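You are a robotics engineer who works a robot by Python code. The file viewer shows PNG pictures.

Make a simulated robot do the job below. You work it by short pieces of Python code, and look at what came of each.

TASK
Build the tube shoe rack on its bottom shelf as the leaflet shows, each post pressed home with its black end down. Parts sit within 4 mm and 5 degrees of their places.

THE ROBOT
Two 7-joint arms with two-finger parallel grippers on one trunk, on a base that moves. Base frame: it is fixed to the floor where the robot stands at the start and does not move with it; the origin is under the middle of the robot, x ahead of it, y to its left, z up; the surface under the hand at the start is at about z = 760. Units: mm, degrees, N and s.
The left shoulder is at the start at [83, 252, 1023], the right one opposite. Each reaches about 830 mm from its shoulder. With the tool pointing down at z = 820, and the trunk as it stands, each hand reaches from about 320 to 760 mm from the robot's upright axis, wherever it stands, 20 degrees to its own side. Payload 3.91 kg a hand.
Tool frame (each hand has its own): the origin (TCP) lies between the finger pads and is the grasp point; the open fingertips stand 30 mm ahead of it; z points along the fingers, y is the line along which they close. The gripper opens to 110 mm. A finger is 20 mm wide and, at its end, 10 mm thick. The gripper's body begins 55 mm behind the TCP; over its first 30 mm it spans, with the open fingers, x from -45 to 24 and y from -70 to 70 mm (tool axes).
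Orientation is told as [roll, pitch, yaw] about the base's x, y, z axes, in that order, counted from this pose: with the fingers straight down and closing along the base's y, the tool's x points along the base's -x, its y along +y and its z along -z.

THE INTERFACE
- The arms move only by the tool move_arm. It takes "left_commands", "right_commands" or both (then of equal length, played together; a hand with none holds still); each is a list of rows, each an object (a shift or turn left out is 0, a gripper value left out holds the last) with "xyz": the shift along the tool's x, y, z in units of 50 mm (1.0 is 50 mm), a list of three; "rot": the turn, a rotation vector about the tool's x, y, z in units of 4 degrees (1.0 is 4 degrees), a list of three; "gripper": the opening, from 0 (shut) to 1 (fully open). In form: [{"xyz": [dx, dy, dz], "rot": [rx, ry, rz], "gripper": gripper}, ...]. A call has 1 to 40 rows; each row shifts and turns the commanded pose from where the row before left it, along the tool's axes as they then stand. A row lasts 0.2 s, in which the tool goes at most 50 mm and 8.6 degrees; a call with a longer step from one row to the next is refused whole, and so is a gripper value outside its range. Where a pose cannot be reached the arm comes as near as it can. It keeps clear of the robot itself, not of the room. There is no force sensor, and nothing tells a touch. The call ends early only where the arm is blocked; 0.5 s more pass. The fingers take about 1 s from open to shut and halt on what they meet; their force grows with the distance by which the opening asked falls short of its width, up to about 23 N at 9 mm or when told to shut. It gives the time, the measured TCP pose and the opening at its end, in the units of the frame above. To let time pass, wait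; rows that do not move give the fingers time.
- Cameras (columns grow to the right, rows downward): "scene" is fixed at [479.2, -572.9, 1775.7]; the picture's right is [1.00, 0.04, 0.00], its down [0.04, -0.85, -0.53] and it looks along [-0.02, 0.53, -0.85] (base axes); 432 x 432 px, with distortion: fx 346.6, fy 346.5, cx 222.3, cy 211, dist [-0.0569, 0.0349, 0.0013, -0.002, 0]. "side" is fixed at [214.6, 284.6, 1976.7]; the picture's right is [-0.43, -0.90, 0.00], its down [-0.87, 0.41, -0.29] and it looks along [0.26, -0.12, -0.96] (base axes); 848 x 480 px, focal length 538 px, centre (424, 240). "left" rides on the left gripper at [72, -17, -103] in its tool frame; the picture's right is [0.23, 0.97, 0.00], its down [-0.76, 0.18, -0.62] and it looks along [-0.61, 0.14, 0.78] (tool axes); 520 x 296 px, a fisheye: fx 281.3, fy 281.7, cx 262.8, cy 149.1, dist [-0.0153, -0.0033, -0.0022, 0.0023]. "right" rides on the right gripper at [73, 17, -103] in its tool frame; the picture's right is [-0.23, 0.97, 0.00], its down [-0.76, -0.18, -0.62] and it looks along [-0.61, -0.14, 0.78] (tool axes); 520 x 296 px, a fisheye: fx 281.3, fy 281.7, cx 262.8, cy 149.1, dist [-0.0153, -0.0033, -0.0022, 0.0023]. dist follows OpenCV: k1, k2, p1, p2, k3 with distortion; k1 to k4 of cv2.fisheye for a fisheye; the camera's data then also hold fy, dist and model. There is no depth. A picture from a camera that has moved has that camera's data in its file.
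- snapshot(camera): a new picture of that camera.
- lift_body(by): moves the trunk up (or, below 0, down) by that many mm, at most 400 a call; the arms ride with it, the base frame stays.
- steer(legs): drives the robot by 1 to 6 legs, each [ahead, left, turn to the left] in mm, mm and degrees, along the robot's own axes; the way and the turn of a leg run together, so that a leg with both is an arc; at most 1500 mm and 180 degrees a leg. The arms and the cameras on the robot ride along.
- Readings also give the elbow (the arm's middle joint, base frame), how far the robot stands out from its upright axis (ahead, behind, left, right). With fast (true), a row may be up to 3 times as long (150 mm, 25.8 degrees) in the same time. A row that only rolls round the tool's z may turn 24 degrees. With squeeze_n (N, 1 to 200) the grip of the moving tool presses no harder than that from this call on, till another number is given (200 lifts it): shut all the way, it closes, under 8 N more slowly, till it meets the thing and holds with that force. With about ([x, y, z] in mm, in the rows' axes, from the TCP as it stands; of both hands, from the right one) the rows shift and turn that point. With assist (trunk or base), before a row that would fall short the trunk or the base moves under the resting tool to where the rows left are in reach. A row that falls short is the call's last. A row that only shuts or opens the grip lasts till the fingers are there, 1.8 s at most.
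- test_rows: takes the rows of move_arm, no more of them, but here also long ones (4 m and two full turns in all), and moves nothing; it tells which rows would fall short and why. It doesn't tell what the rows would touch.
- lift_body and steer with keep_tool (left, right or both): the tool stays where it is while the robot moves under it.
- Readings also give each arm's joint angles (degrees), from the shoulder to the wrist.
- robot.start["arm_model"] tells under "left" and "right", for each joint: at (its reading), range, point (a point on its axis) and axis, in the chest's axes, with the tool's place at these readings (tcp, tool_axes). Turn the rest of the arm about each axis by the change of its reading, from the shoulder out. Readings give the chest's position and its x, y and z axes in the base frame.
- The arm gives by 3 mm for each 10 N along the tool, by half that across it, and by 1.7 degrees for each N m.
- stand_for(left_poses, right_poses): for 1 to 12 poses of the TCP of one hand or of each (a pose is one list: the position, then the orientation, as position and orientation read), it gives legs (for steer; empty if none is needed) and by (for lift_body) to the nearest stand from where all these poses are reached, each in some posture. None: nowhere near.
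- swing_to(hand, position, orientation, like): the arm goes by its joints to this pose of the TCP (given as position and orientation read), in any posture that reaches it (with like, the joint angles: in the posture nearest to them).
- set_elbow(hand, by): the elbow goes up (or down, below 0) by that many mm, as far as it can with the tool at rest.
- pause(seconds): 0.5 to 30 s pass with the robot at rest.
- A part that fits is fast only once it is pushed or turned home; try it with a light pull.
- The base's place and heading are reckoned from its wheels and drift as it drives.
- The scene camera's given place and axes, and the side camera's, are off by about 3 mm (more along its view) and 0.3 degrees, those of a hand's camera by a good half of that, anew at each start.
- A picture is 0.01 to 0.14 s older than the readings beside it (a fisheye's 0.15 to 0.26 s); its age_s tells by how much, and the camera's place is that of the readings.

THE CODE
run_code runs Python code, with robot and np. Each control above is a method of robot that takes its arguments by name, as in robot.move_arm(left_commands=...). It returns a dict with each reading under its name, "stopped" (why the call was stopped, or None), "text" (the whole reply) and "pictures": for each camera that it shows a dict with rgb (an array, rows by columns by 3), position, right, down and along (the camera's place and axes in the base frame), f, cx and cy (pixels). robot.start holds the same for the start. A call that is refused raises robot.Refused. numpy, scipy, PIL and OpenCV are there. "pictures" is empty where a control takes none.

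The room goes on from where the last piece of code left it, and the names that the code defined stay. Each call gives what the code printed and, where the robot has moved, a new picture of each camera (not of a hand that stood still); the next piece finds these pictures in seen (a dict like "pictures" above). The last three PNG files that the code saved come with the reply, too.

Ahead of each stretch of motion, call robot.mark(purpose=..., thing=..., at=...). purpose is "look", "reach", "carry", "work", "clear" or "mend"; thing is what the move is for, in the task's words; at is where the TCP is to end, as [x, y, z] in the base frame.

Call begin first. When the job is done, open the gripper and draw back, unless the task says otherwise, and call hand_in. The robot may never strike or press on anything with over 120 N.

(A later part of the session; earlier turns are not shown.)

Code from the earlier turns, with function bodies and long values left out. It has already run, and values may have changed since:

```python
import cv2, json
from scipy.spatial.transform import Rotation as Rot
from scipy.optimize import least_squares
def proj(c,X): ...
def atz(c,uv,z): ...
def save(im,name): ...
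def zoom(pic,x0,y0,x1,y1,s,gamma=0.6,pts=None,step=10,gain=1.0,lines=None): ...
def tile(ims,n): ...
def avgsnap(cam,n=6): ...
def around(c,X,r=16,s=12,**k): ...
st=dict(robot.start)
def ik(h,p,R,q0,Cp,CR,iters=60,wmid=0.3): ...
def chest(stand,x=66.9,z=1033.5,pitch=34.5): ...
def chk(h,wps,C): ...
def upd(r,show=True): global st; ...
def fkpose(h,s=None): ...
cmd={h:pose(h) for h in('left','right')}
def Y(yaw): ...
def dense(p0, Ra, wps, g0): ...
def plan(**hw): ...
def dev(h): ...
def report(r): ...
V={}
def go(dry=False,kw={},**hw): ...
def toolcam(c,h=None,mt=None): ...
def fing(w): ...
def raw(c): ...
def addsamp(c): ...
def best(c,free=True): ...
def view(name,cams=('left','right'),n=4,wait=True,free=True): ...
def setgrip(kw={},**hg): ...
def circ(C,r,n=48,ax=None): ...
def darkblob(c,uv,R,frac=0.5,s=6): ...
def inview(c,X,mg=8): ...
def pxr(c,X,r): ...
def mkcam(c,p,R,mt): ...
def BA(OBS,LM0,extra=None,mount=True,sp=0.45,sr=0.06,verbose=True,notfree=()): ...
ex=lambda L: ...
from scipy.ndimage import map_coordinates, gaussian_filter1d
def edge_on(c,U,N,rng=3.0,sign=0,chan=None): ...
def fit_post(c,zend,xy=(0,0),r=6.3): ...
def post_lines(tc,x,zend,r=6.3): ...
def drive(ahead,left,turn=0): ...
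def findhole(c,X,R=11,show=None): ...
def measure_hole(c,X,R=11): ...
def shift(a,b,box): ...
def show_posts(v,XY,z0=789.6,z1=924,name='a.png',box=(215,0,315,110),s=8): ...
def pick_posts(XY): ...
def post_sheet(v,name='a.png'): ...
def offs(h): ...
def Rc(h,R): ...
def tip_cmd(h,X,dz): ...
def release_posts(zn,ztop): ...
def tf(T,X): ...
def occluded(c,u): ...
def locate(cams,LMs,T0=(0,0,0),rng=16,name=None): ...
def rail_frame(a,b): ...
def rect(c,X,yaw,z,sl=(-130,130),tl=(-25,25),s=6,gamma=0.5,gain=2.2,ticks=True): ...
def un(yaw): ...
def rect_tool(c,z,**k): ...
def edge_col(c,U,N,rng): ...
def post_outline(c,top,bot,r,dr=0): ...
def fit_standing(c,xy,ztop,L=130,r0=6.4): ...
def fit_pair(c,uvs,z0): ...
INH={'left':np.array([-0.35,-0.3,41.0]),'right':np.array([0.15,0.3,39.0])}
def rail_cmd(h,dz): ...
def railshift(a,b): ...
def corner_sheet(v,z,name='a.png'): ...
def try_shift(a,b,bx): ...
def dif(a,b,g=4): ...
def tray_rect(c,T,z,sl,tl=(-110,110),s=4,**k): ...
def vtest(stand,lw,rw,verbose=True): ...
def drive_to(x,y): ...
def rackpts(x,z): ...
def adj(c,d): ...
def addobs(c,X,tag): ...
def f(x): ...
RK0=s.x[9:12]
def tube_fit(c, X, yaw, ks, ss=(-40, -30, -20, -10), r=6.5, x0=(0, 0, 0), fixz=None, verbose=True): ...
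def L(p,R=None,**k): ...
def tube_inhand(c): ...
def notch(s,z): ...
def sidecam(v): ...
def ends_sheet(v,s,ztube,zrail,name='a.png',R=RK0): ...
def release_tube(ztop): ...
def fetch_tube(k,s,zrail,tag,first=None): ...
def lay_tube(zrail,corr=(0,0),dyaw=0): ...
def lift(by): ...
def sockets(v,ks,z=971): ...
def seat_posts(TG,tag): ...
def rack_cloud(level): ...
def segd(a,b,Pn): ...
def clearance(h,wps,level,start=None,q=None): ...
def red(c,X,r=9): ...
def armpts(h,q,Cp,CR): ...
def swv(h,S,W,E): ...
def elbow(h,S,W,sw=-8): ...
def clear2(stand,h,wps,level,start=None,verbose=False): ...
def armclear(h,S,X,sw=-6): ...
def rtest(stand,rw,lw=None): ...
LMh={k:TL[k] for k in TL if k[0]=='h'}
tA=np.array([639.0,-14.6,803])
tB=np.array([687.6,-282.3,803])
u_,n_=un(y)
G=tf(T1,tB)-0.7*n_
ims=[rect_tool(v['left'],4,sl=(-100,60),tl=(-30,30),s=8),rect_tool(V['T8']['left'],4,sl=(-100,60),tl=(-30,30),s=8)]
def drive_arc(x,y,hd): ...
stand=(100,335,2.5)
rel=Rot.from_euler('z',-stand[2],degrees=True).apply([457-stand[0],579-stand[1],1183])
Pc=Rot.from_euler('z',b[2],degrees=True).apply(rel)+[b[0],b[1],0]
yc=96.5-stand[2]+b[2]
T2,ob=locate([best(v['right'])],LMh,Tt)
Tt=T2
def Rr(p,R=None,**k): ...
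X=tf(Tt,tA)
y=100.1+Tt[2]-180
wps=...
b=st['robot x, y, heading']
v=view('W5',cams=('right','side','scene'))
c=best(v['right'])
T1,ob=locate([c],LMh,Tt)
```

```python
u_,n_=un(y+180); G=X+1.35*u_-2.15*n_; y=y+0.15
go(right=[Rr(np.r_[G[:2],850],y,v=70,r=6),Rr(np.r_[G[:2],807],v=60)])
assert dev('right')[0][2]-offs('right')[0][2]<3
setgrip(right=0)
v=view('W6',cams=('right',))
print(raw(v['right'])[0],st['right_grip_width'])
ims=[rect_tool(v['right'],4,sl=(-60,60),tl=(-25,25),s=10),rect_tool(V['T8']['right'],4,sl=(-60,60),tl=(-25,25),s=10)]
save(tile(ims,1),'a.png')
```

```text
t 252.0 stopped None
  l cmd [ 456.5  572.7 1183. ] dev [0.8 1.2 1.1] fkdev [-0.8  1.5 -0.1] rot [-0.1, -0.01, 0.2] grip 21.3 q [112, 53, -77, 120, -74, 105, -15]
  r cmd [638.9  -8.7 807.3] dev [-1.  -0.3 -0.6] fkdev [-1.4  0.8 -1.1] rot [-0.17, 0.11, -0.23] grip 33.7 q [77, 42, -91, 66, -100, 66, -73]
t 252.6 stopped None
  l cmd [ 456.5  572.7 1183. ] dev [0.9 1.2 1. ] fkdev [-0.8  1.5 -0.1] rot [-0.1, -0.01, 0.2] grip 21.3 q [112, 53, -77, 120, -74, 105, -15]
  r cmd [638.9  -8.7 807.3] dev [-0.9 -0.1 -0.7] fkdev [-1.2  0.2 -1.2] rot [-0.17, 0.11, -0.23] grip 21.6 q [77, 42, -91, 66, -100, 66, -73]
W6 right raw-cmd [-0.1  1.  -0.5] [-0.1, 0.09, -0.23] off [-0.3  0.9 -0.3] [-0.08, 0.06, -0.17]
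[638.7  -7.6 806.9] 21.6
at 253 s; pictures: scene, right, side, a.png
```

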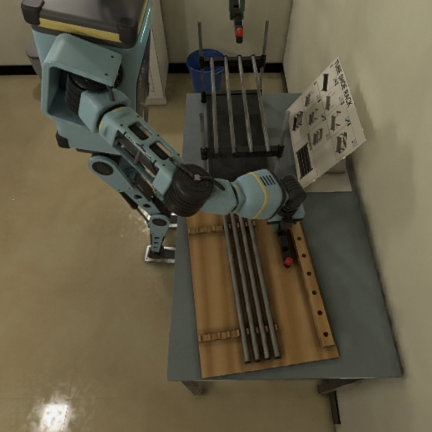

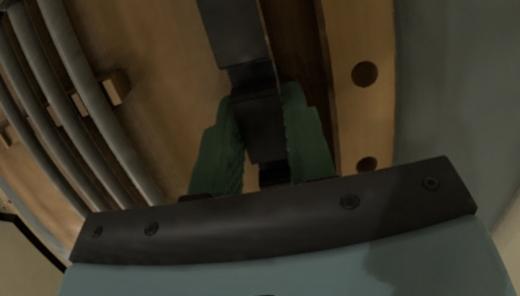

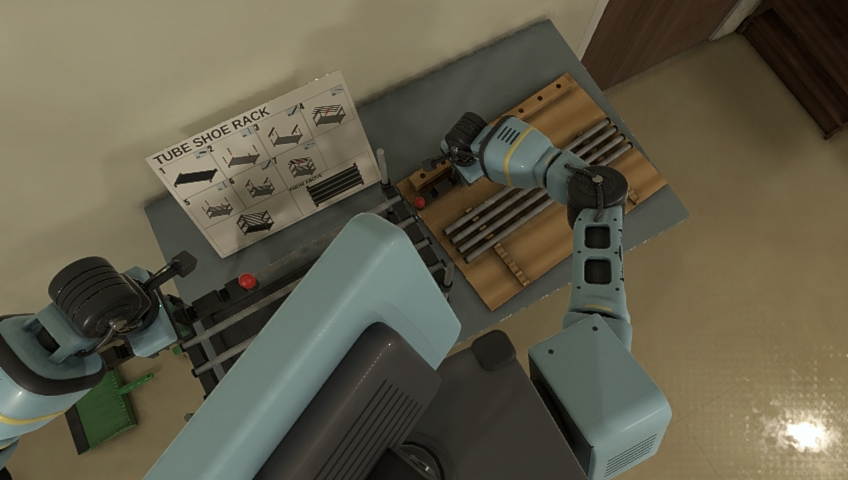

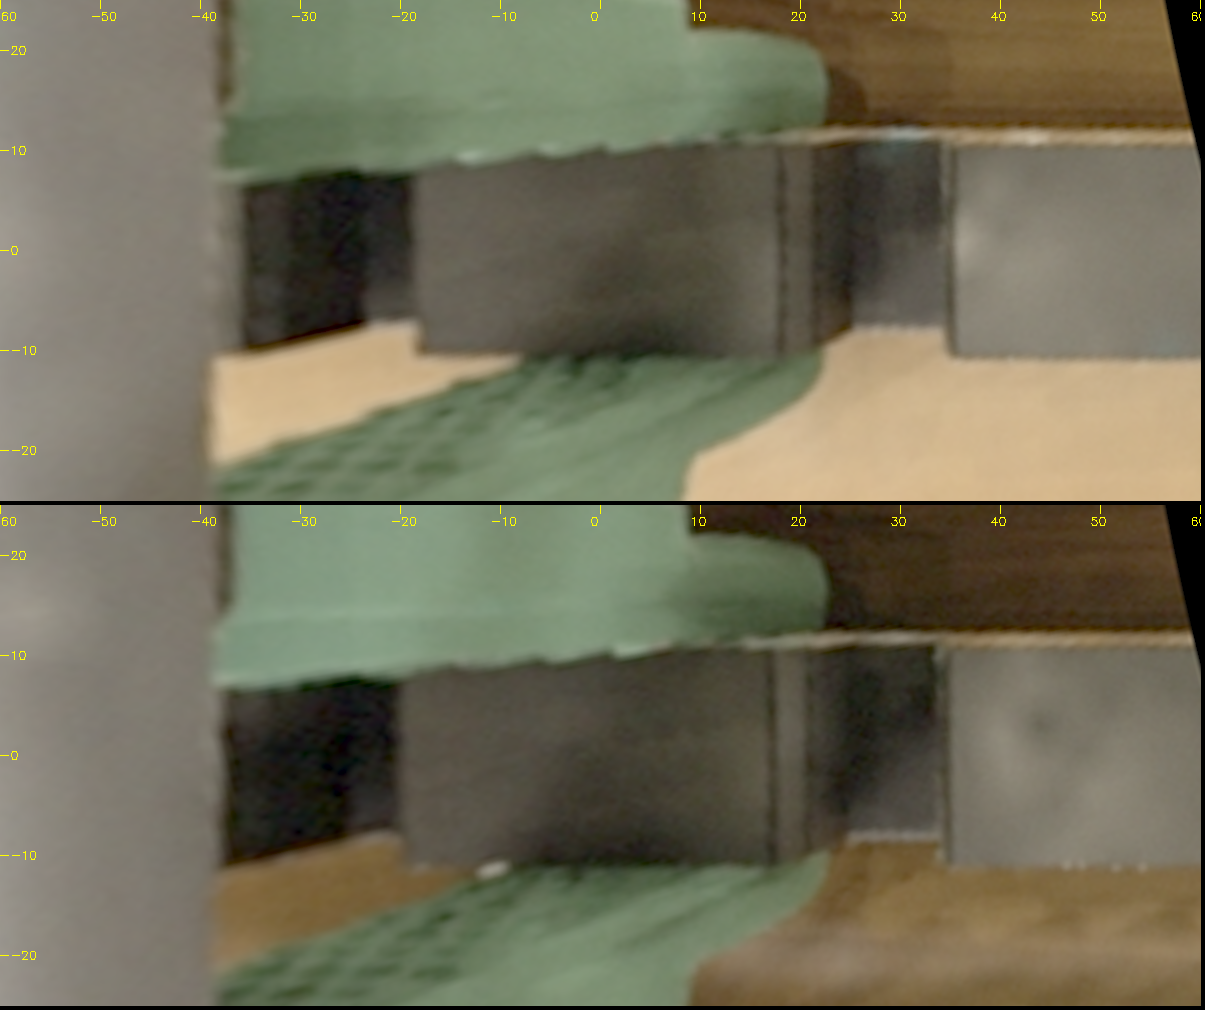

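```python
INH['right']=np.array([-0.2,0.3,40.9])
RK=np.r_[tf(Tt,np.r_[RK0[:2],0])[:2],RK0[2]+Tt[2]]; B=rackpts(RK,1110); print(RK,B)
u_,n_=un(RK[2]); CRr=(B['FR']+B['NR'])/2; Pv=CRr+55*n_; Pv[2]=1183
robot.mark(purpose='carry',thing='red-capped top rail',at=[float(CRr[0]),float(CRr[1]),1130.])
wps=[Rr(np.r_[G[:2],850],v=80,r=0),Rr([G[0]-40,G[1]-22,1188],-80,v=230,r=50),Rr(Pv,RK[2]-90,v=200)]
clear2(st['robot x, y, heading'],'right',wps,2)
T_,uu,XX,sl,_=dense(*cmd['right'],wps,0); Pn=rack_cloud(2)
print('rail clearance',min(segd(XX[i]+sl(uu[i]).as_matrix()@[120,0,30],XX[i]+sl(uu[i]).as_matrix()@[-120,0,30],Pn) for i in range(0,len(uu),5))-12-11)
go(right=wps)
v=view('W7',cams=('left','right','side','scene'))
for h,ks in(('left',('FL','NL')),('right',('FR','NR'))): print(h,[proj(best(v[h]),B[k])[0] for k in ks])
ims=[around(best(v[h]),B[k],r=22,s=10,gamma=0.7) for h,ks in(('left',('FL','NL')),('right',('FR','NR'))) for k in ks]
save(tile(ims,4),'a.png')
```

```text
[472.5 399.2   6.9] {'FR': array([ 620. ,  180.4, 1110. ]), 'FL': array([ 563.3,  647. , 1110. ]), 'NR': array([ 381.8,  151.4, 1110. ]), 'NL': array([ 325.,  618., 1110.])}
[95.5, 328.4, 2.8] right clear upper/fore/wrist/body [162. 112. 118. 114.] worst at [639.0, -9.0, 807.0, 364.0, -111.0, 1093.0]
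rail clearance 39.910714309612466
t 257.4 stopped None
  l cmd [ 456.5  572.7 1183. ] dev [0.8 1.1 1.1] fkdev [-1.2  1.3  1.3] rot [-0.1, -0.01, 0.2] grip 21.3 q [112, 53, -77, 120, -74, 105, -15]
  r cmd [ 494.6  219.7 1183.3] dev [-0.3  1.2 -0.7] fkdev [-0.9  1.   0.2] rot [0.04, -0.03, -0.0] grip 21.6 q [117, 34, -84, 111, -74, 99, -16]
W7 left raw-cmd [0.4 0.7 0.9] [-0.07, -0.08, 0.23] off [0.2 0.4 0.5] [-0.06, -0.07, 0.19]
W7 right raw-cmd [-0.1  1.4 -0.6] [0.1, 0.0, 0.08] off [-0.3  1.  -0.4] [0.02, 0.03, -0.03]
left [array([107. , 117.2]), array([381.8, 169.1])]
right [array([420.5, 112.4]), array([145.3, 163.3])]
at 258 s; pictures: scene, right, side, a.png
```

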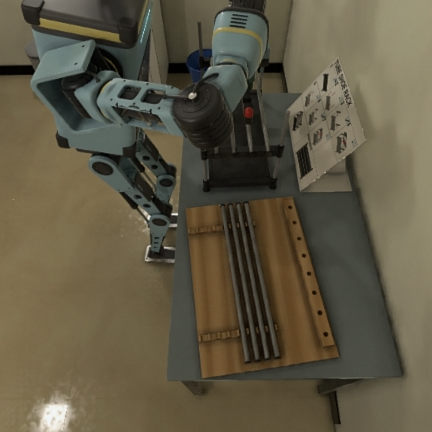

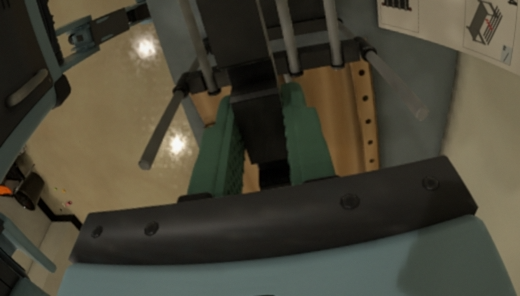

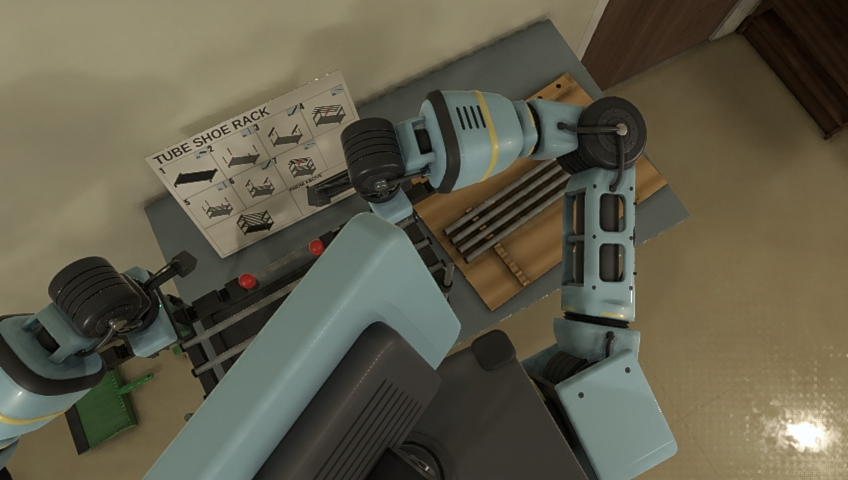

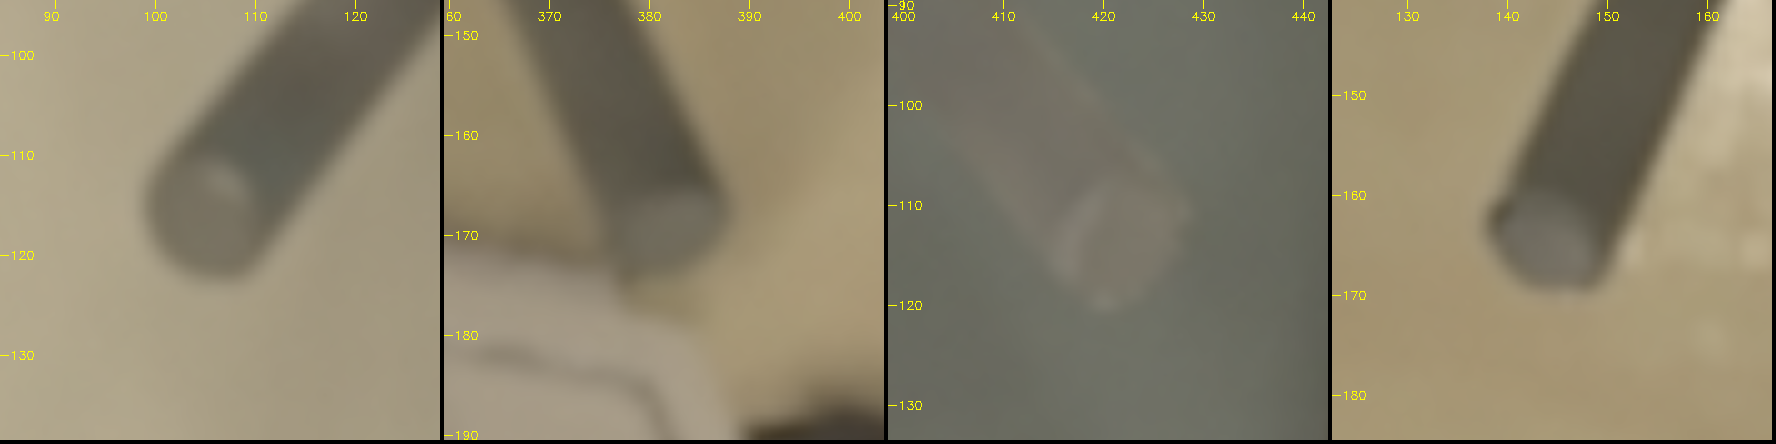

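```python
v8={h:dict(v[h]) for h in cmd}
for h in cmd: v8[h]['rgb']=avgsnap(h,12)['rgb']
uvs={'left':[(105.3,116.3),(381.8,169.0)],'right':[(421.8,113.6),(144.2,164.4)]}
res={}; ims=[]
for h in cmd:
    c=best(v8[h]); A_,B_,ol=fit_pair(c,uvs[h],1110); res[h]=(A_,B_)
    man=[atz(c,u,1110)[0] for u in uvs[h]]
    print(h,'A',np.round(A_,1).tolist(),'B',np.round(B_,1).tolist(),'manual',np.round(man,1).tolist(),np.linalg.norm(man[0]-man[1]),rail_frame(*B_),rail_frame(*man))
    for X_,u in zip(A_,uvs[h]): ims.append(zoom(c,u[0]-20,u[1]-22,u[0]+20,u[1]+18,12,0.7,gain=1.3,lines=[proj(c,circ(X_,6)),proj(c,circ(X_-[0,0,30],6))]))
save(tile(ims,4),'a.png')
```

```text
left [([565.4, 647.0, -0.0, -0.1, 5.9], np.float64(0.33)), ([324.1, 618.5, -0.3, -0.2, 5.9], np.float64(0.31))] d 243.0 z for 240: 1112.1
left A [[565.4, 647.0, 1110.0], [324.1, 618.5, 1110.0]] B [[564.4, 645.3, 1112.1], [326.0, 617.1, 1112.1]] manual [[564.9, 646.6, 1110.0], [325.0, 617.9, 1110.0]] 241.61114900662764 (array([ 445.2,  631.2, 1112.1]), np.float64(6.747092163737983)) (array([ 445. ,  632.2, 1110. ]), np.float64(6.807706825383559))
right [([621.4, 179.5, 0.1, -0.0, 6.6], np.float64(0.27)), ([379.9, 149.7, -0.1, -0.0, 6.1], np.float64(0.17))] d 243.4 z for 240: 1112.5
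right A [[621.4, 179.5, 1110.0], [379.9, 149.7, 1110.0]] B [[619.8, 181.2, 1112.5], [381.6, 151.7, 1112.5]] manual [[621.6, 179.2, 1110.0], [380.2, 150.3, 1110.0]] 243.1042871435889 (array([ 500.7,  166.4, 1112.5]), np.float64(7.048944715361805)) (array([ 500.9,  164.7, 1110. ]), np.float64(6.834152760625914))
at 258 s; pictures: a.png
```

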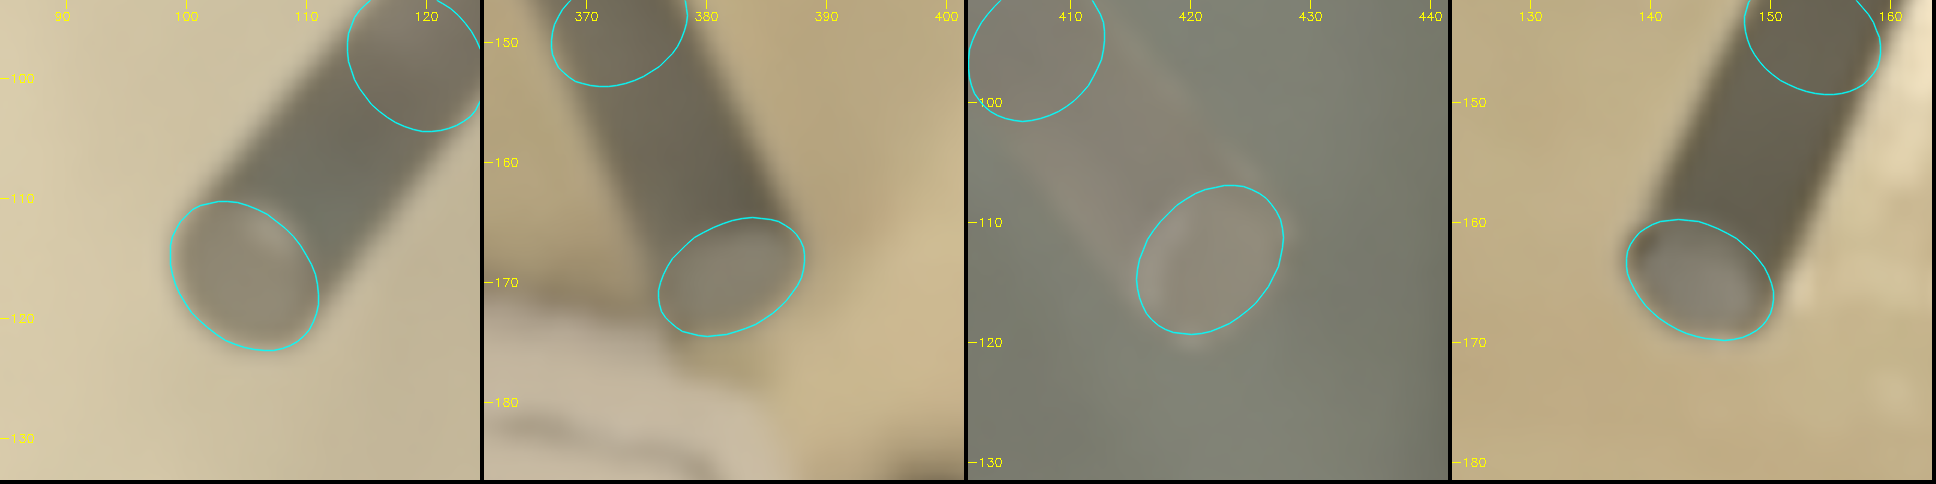

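```python
RT={'left':(np.array([445.0,632.0,1111.]),6.8),'right':(np.array([500.8,165.7,1111.]),6.93)}
robot.mark(purpose='carry',thing='red-capped top rails',at=[445.,632.,1131.])
go(**{h:[dict(rail_cmd(h,22),v=150,r=6,w=42),dict(rail_cmd(h,5),v=50)] for h in cmd})
v=view('W8',cams=('left','right','side','scene'))
B={k:np.r_[RT[h][0][:2]+sg*120*un(RT[h][1])[0][:2],1111] for h,ks in(('left',('FL','NL')),('right',('FR','NR'))) for k,sg in zip(ks,(1,-1))}
sdv=sidecam(v); Ti=lambda X:tf([0,0,-Tt[2]],np.array(X)-[Tt[0],Tt[1],0])
ims=[around(c,Ti(B[k]),r=r,s=s,gamma=0.55) for c,r,s in((sdv,24,9),(v['scene'],18,12)) for k in B]
save(tile(ims,4),'a.png')
```

```text
t 261.3 stopped None
  l cmd [ 444.9  631.9 1156.3] dev [-0.7  2.   2. ] fkdev [-1.4  1.1  1.5] rot [-0.34, -0.2, 0.49] grip 21.3 q [106, 64, -75, 123, -78, 105, -114]
  r cmd [ 500.9  164.4 1157.3] dev [-1.7 -0.4 -1.8] fkdev [-1.7 -0.2 -0.6] rot [-0.07, -0.08, -0.16] grip 21.6 q [110, 43, -80, 115, -78, 101, -111]
W8 left raw-cmd [-0.7  2.3  1. ] [-0.32, -0.27, 0.55] off [-0.   0.9  0.6] [-0.21, -0.18, 0.4]
W8 right raw-cmd [-1.2 -0.2 -1.1] [-0.06, -0.04, -0.16] off [-0.5  0.7 -0.5] [-0.03, -0.01, -0.1]
at 262 s; pictures: scene, right, left, side, a.png
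```

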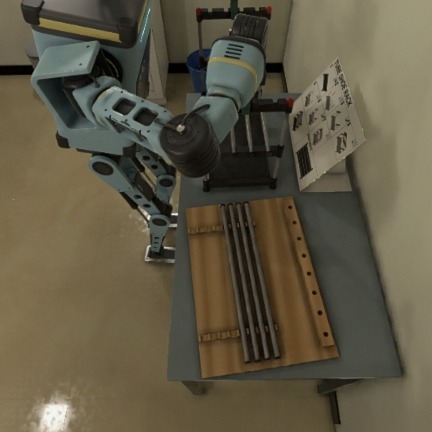

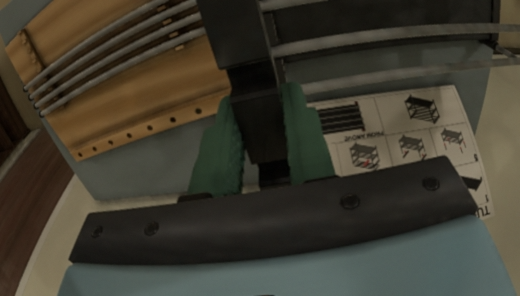

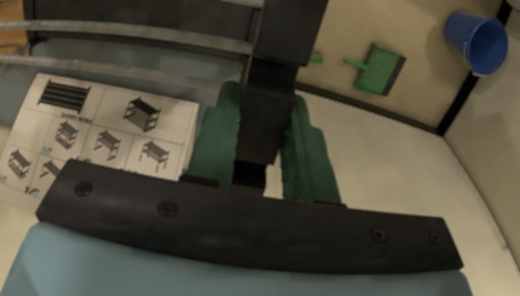

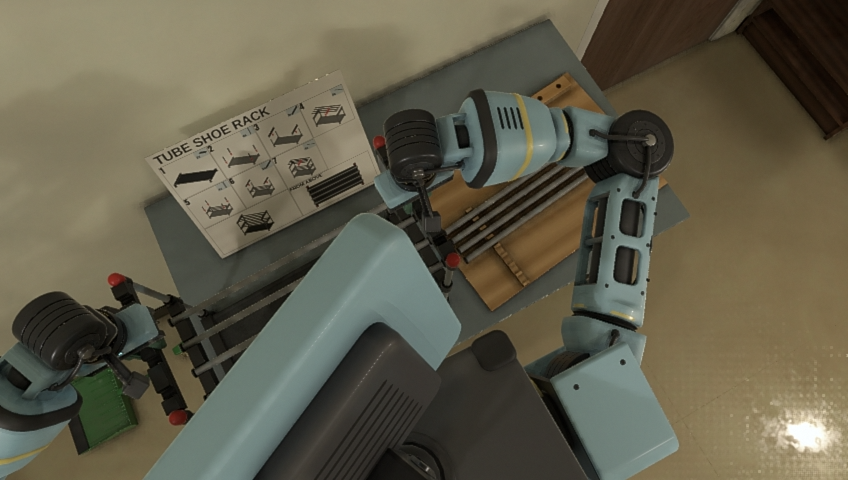

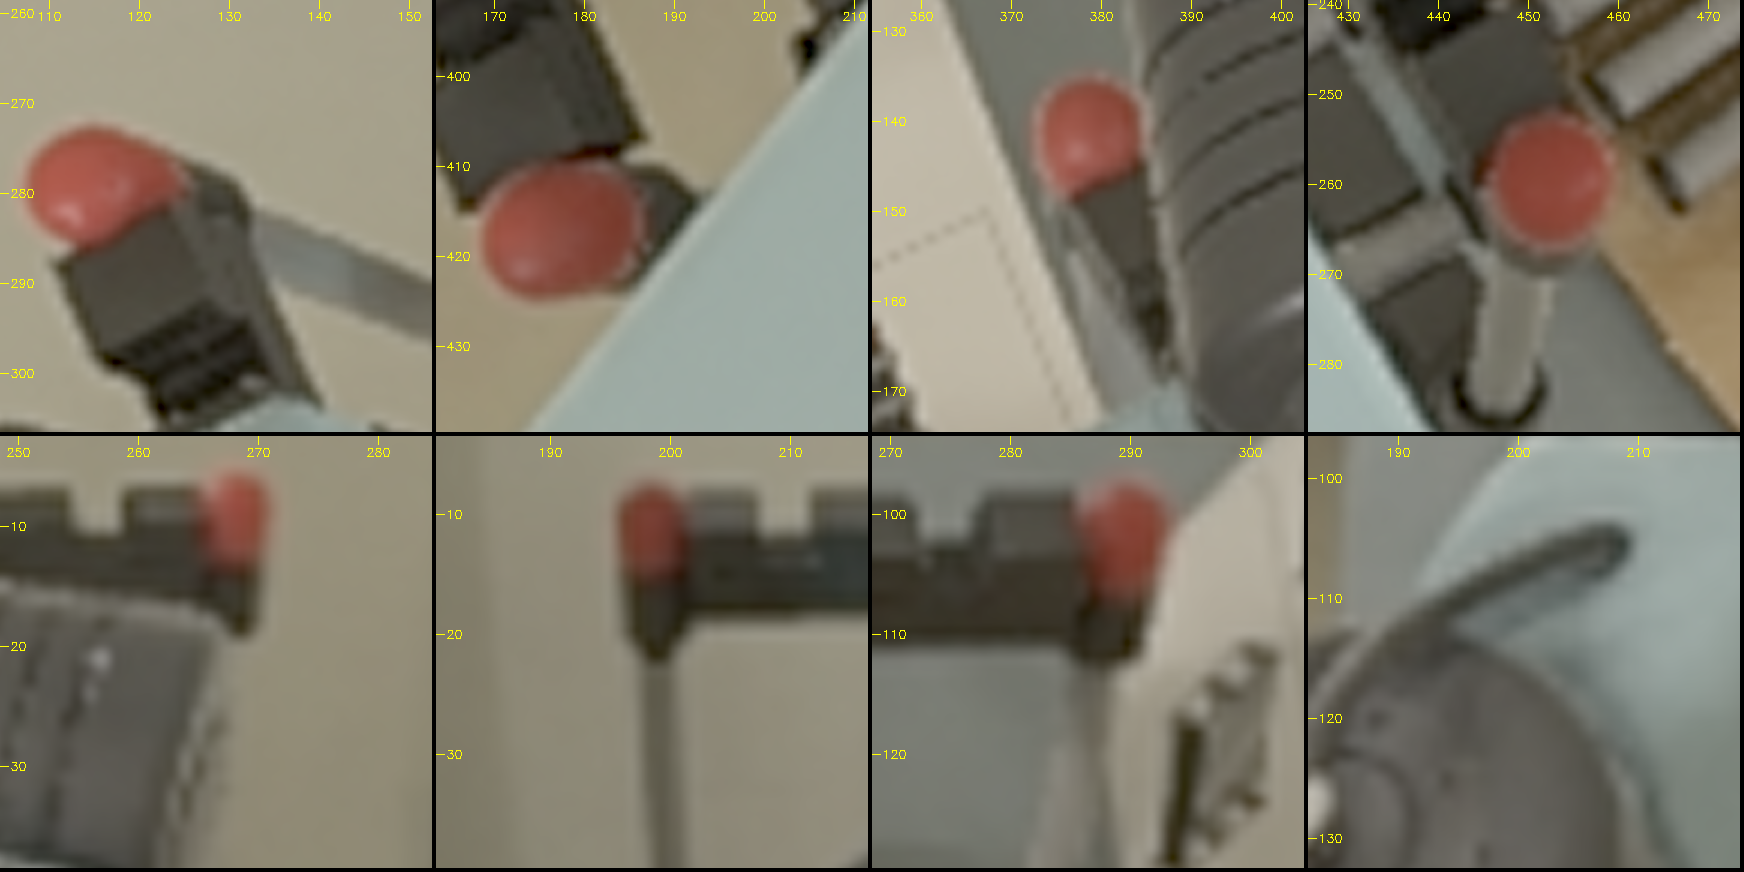

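```python
c0=sidecam(V['W1']); PTOP={}
for k in B:
    x,rms,_=fit_standing(c0,Ti(B[k]),1111,L=100); PTOP[k]=x[:2]; print(k,np.round(x,1),round(rms,2),'vs',np.round(Ti(B[k]),1))
def capfit(c,X,hl=3.0,r=11.0,skip=None):
    # capsule outline, only on the side away from the rail body
    def ol(x,dr=0):
        C=np.r_[x[:2],X[2]]; d=C-c['position']; d/=np.linalg.norm(d); e1=np.cross(d,[0,0,1]); e1/=np.linalg.norm(e1); e2=np.cross(e1,d); a=np.radians(np.arange(0,360,10))[:,None]
        dirs=np.cos(a)*e1+np.sin(a)*e2; return proj(c,C+dirs*(x[2]+dr)+np.sign(dirs[:,2:3].round(6))*[0,0,x[3]])
    x=np.r_[X[:2],r,hl]; im=c['rgb'].astype(float); redm=cv2.GaussianBlur((im[...,0]-im[...,1]).astype(np.float32),(0,0),0.4)
    for rng in(3,2,1.5):
        U=ol(x); N=ol(x,0.1)-U; N/=np.linalg.norm(N,axis=1)[:,None]; t=np.linspace(-rng,rng,41); P_=U[:,None]+N[:,None]*t[None,:,None]
        g=-np.gradient(map_coordinates(redm,[P_[...,1],P_[...,0]],order=3),axis=1); E=U+N*t[g.argmax(1)][:,None]
        s=least_squares(lambda x:np.r_[((ol(x)-E)*N).sum(1)*(1 if skip is None else ~skip(U)),(x[2]-r)/0.3,(x[3]-hl)/2],x,loss='cauchy',f_scale=0.25); x=s.x
    return x,ol(x)
ims=[]; DC={}
for h,ks in(('left',('FL','NL')),('right',('FR','NR'))):
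    zc=raw(v[h])[0][2]-11
    for k in ks:
        x,o=capfit(sdv,np.r_[PTOP[k],zc]); DC[k]=x[:2]-PTOP[k]; print(k,np.round(x,1),'cap - post',np.round(DC[k],1))
        u=proj(sdv,np.r_[PTOP[k],zc])[0]; ims.append(zoom(sdv,u[0]-18,u[1]-18,u[0]+18,u[1]+18,13,0.6,gain=1.2,lines=[o,proj(sdv,np.array([np.r_[PTOP[k],z] for z in(1050,1180)]))]))
for k in B:
    u=proj(c0,np.r_[PTOP[k],1111])[0]; ims.append(zoom(c0,u[0]-18,u[1]-18,u[0]+18,u[1]+18,13,0.6,gain=1.2,lines=[proj(c0,circ(np.r_[PTOP[k],1111],6))]))
save(tile(ims,4),'a.png')
```

```text
FL [584.4 643.   -0.4   0.5   6. ] 0.22 vs [ 584.9  643.  1111. ]
NL [344.2 622.9   3.9  -0.5   5.5] 0.51 vs [ 345.9  621.3 1111. ]
FR [626.2 176.5   0.1   0.7   6.8] 0.63 vs [ 627.6  175.6 1111. ]
NR [387.3 154.7  -0.3  -0.3   6.5] 0.2 vs [ 388.7  153.3 1111. ]
FL [584.2 645.1  10.3   3.2] cap - post [-0.2  2.1]
NL [345.3 621.8  10.3   4.3] cap - post [ 1.1 -1.2]
FR [628.5 173.7  10.7  -2.3] cap - post [ 2.3 -2.8]
NR [386.9 151.9  10.8   3. ] cap - post [-0.4 -2.8]
at 262 s; pictures: a.png
```

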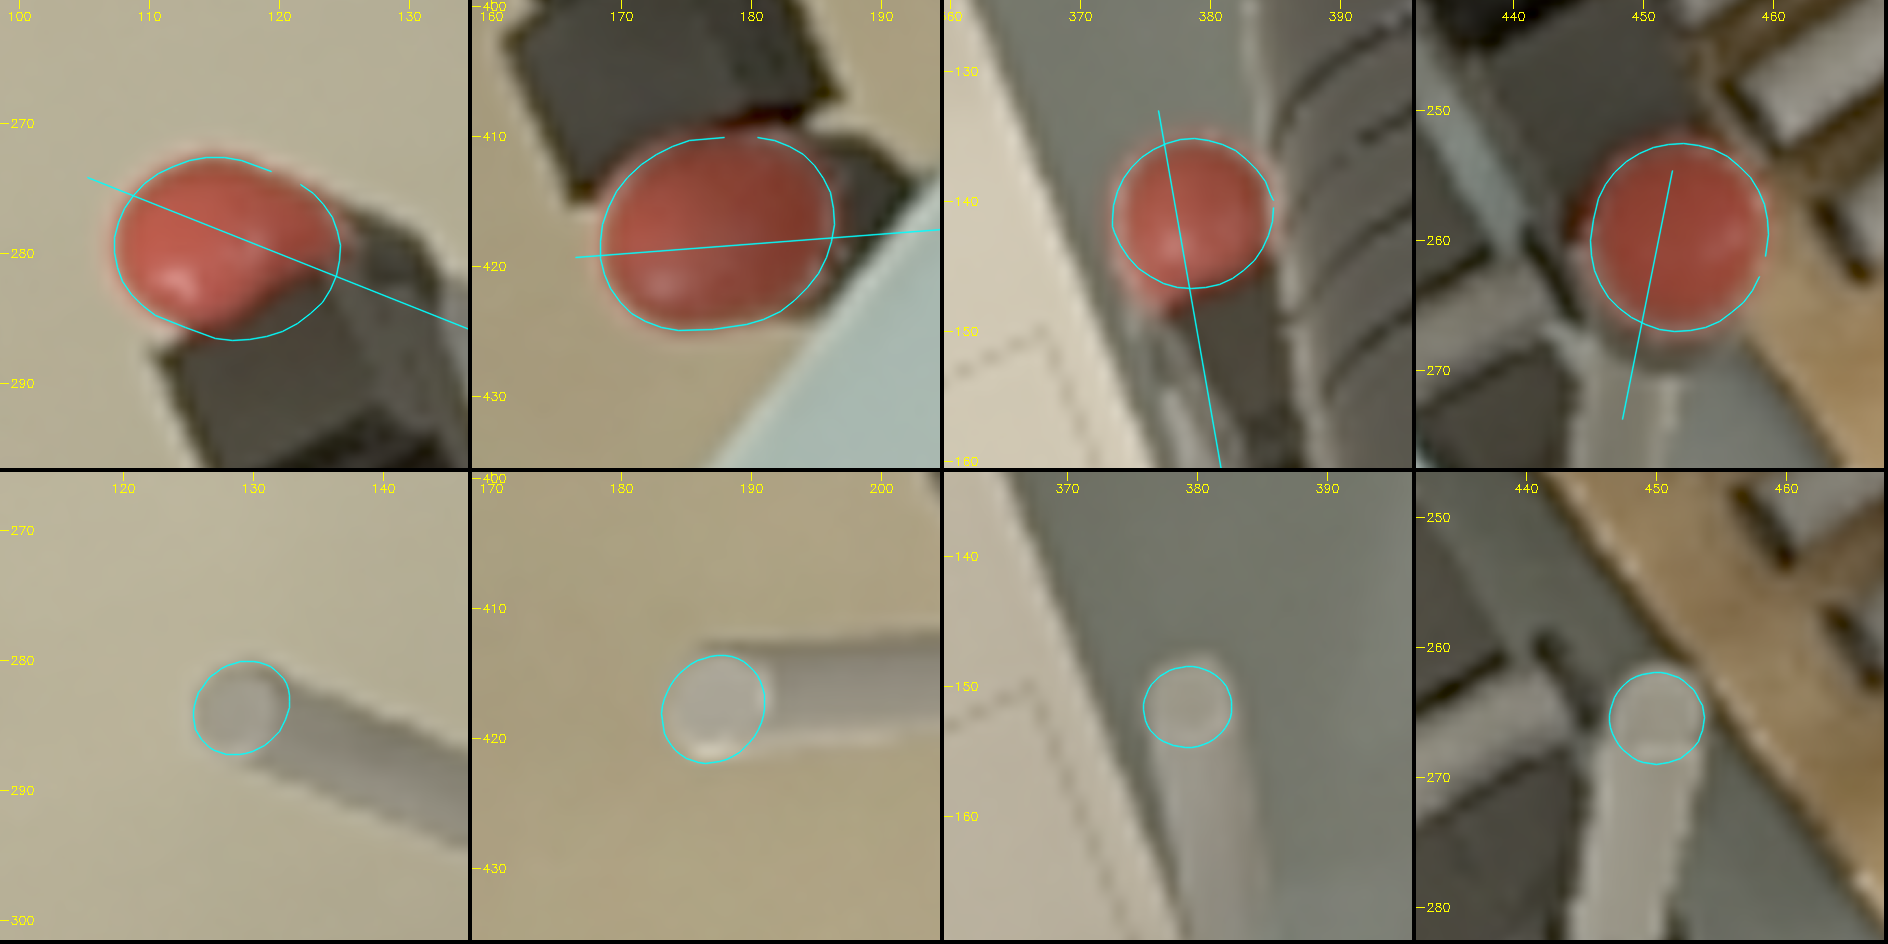

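```python
cor={'left':(np.array([0.2,-1.0,-0.8]),-0.45),'right':(np.array([0.3,1.8,0.6]),-0.0)}
base={h:(cmd[h][0]+cor[h][0],Rot.from_euler('z',cor[h][1],degrees=True).as_matrix()@cmd[h][1]) for h in cmd}
z8={h:raw(v[h])[0][2]-cmd[h][0][2] for h in cmd}
go(**{h:[dict(p=base[h][0]-[0,0,2],R=base[h][1],v=15,r=0),dict(p=base[h][0]-[0,0,14],v=18)] for h in cmd})
v=view('W9',cams=('left','right','side','scene'),free=False)
for h in cmd: print(h,'held up by',raw(v[h])[0][2]-cmd[h][0][2]-z8[h],'rail shift',try_shift(V['W8'][h],v[h],(255,5,300,85) if h=='left' else (222,5,265,85)))
sdv=sidecam(v)
ims=[around(c,Ti(B[k]),r=r,s=s,gamma=0.55) for c,r,s in((sdv,24,9),(v['scene'],18,12)) for k in B]
save(tile(ims,4),'a.png')
```

```text
t 263.1 stopped None
  l cmd [ 445.1  630.9 1141.5] dev [-0.4  1.9  1.3] fkdev [-0.3  2.   0.6] rot [-0.26, -0.09, 0.54] grip 21.3 q [104, 64, -75, 124, -79, 103, -115]
  r cmd [ 501.2  166.2 1143.9] dev [-0.6  1.  -1.7] fkdev [ 0.8  0.8 -1.4] rot [-0.08, 0.02, -0.26] grip 21.6 q [109, 43, -82, 116, -80, 99, -111]
W9 left raw-cmd [-1.   2.4  0.8] [-0.32, -0.15, 0.54] off [-0.   0.9  0.6] [-0.21, -0.18, 0.4]
W9 right raw-cmd [-0.5  0.5 -0.9] [-0.08, 0.0, -0.24] off [-0.5  0.7 -0.5] [-0.03, -0.01, -0.1]
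left held up by -0.23787795975795234 rail shift ([-0.37, 1.99], 0.955)
right held up by 0.14443927251818423 rail shift ([-0.04, 0.24], 0.993)
at 264 s; pictures: scene, right, left, side, a.png
```

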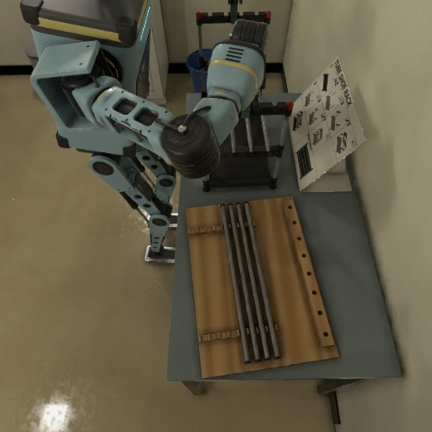

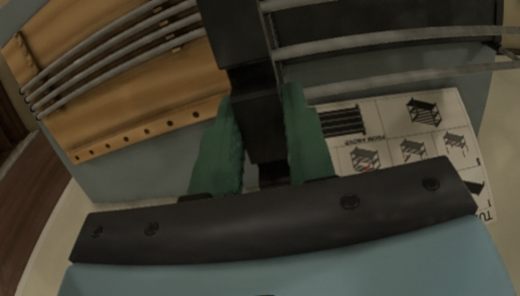

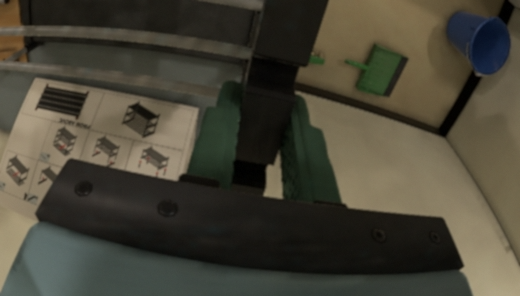

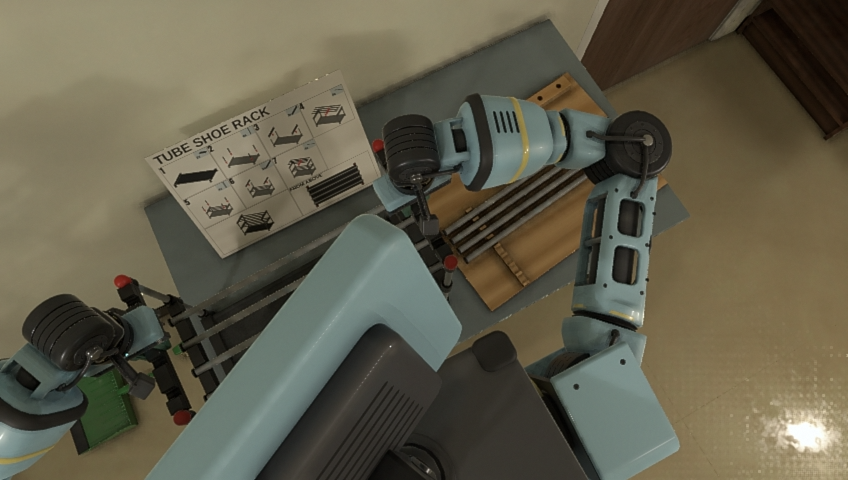

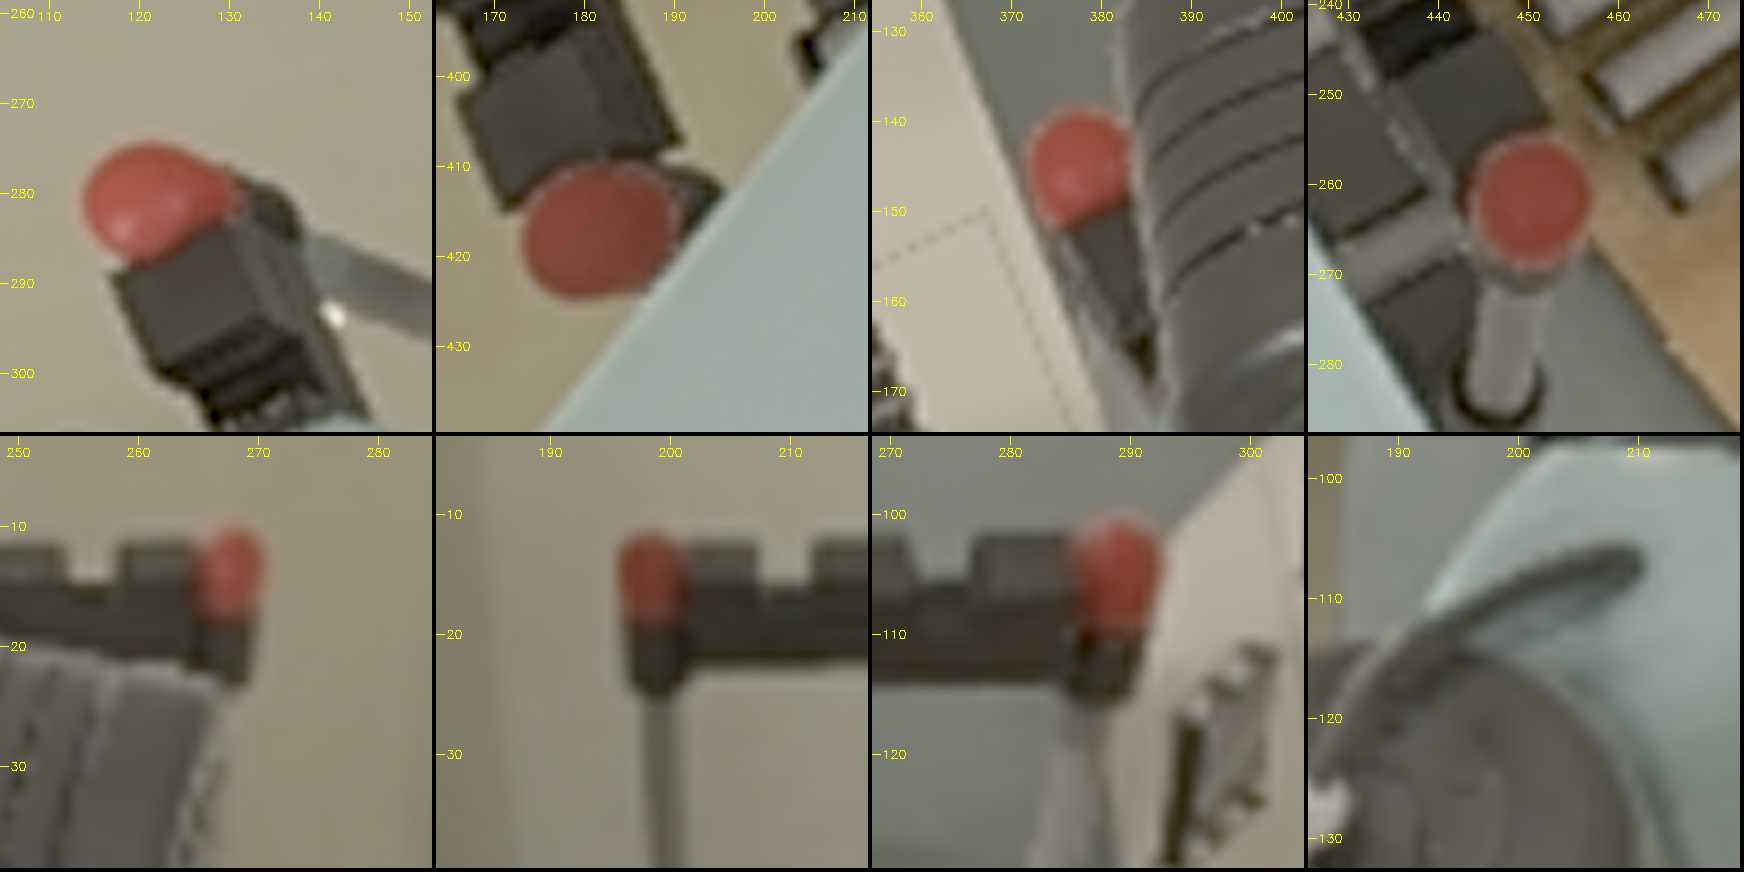

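```python
a=V['W8']
for k,box in (('FL',(262,3,274,22)),('NL',(193,4,205,24)),('FR',(284,95,296,114))):
    def cen(c):
        im=c['rgb'].astype(float)[box[1]:box[3],box[0]:box[2]]; m=np.clip(im[...,0]-im[...,1]-15,0,None); yy,xx=np.mgrid[box[1]:box[3],box[0]:box[2]]; return np.array([(m*xx).sum(),(m*yy).sum()])/m.sum()
    X_=Ti(B[k])+[0,0,35]; e=(proj(v['scene'],X_-[0,0,14])-proj(v['scene'],X_))[0]
    print(k,np.round(cen(v['scene'])-cen(a['scene']),2),'for 14 mm',np.round(e,2))
ims=[]
for h in cmd: ims+=[rect_tool(a[h],4,sl=(-45,60),tl=(-20,20),s=8),rect_tool(v[h],4,sl=(-45,60),tl=(-20,20),s=8)]
save(tile(ims,1),'a.png')
```

```text
FL [-0.4  4.8] for 14 mm [-0.4  4. ]
NL [-0.1  4.1] for 14 mm [0.2 4. ]
FR [-0.6  3.2] for 14 mm [-0.8  4. ]
at 264 s; pictures: a.png
```

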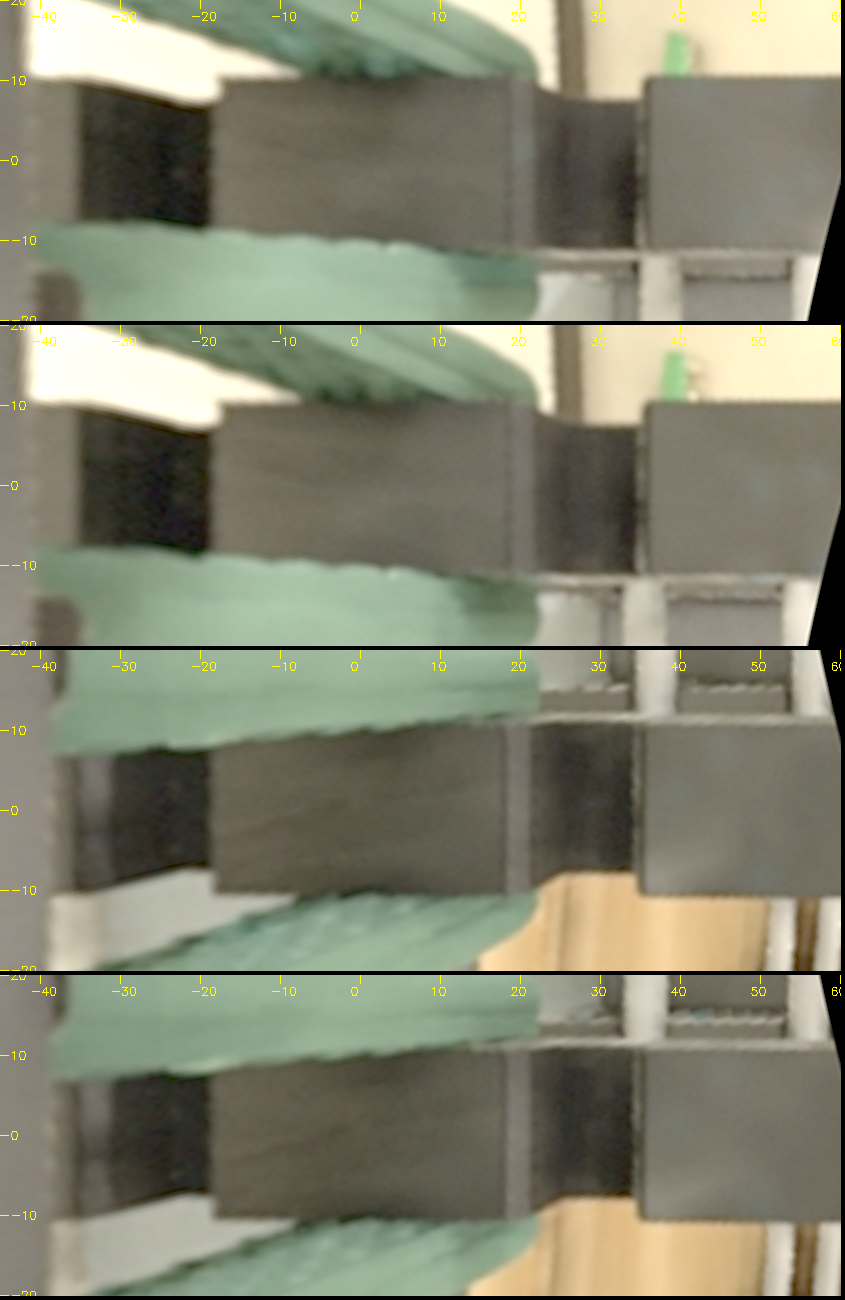

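```python
robot.mark(purpose='work',thing='red-capped top rails',at=[445.,632.,1131.])
go(**{h:[dict(p=np.r_[cmd[h][0][:2],1133-z8[h]],v=28,r=0),dict(p=np.r_[cmd[h][0][:2],1123.5-z8[h]],v=16)] for h in cmd})
v=view('W10',cams=('left','right','side','scene'),free=False)
for h in cmd: print(h,'z',raw(v[h])[0][2],'held up by',raw(v[h])[0][2]-cmd[h][0][2]-z8[h])
def capz(v):
    o={}
    for k,box in (('FL',(262,3,274,30)),('NL',(193,4,205,32)),('FR',(283,95,296,120))):
        im=v['scene']['rgb'].astype(float)[box[1]:box[3],box[0]:box[2]]; m=np.clip(im[...,0]-im[...,1]-15,0,None); yy,xx=np.mgrid[box[1]:box[3],box[0]:box[2]]; o[k]=round((m*yy).sum()/m.sum()*3.5,1)
    return o
print(capz(V['W8']),capz(V['W9']),capz(v))
ims=[]
for h in cmd: ims+=[rect_tool(V['W9'][h],4,sl=(-45,60),tl=(-20,20),s=8),rect_tool(v[h],4,sl=(-45,60),tl=(-20,20),s=8)]
save(tile(ims,1),'a.png')
```

```text
t 265.0 stopped None
  l cmd [ 445.1  630.9 1122.5] dev [-1.1  1.9 10.5] fkdev [-1.7  1.6 11.2] rot [-0.31, -0.5, 0.54] grip 21.3 q [103, 64, -76, 124, -81, 102, -115]
  r cmd [ 501.2  166.2 1124.6] dev [-1.5  1.7  8. ] fkdev [-1.5  1.3  9.7] rot [0.07, -0.37, -0.16] grip 21.6 q [108, 43, -83, 116, -81, 98, -111]
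W10 left raw-cmd [-1.1  2.1 10. ] [-0.32, -0.57, 0.59] off [-0.   0.9  0.6] [-0.21, -0.18, 0.4]
W10 right raw-cmd [-1.6  1.4  8.9] [0.16, -0.32, -0.19] off [-0.5  0.7 -0.5] [-0.03, -0.01, -0.1]
left z 1132.4416079944451 held up by 8.941607994445121
right z 1133.4199808423753 held up by 9.919980842375253
{'FL': np.float64(30.6), 'NL': np.float64(38.5), 'FR': np.float64(355.7)} {'FL': np.float64(47.3), 'NL': np.float64(52.7), 'FR': np.float64(366.9)} {'FL': np.float64(57.4), 'NL': np.float64(62.3), 'FR': np.float64(376.8)}
at 266 s; pictures: scene, right, left, side, a.png
```

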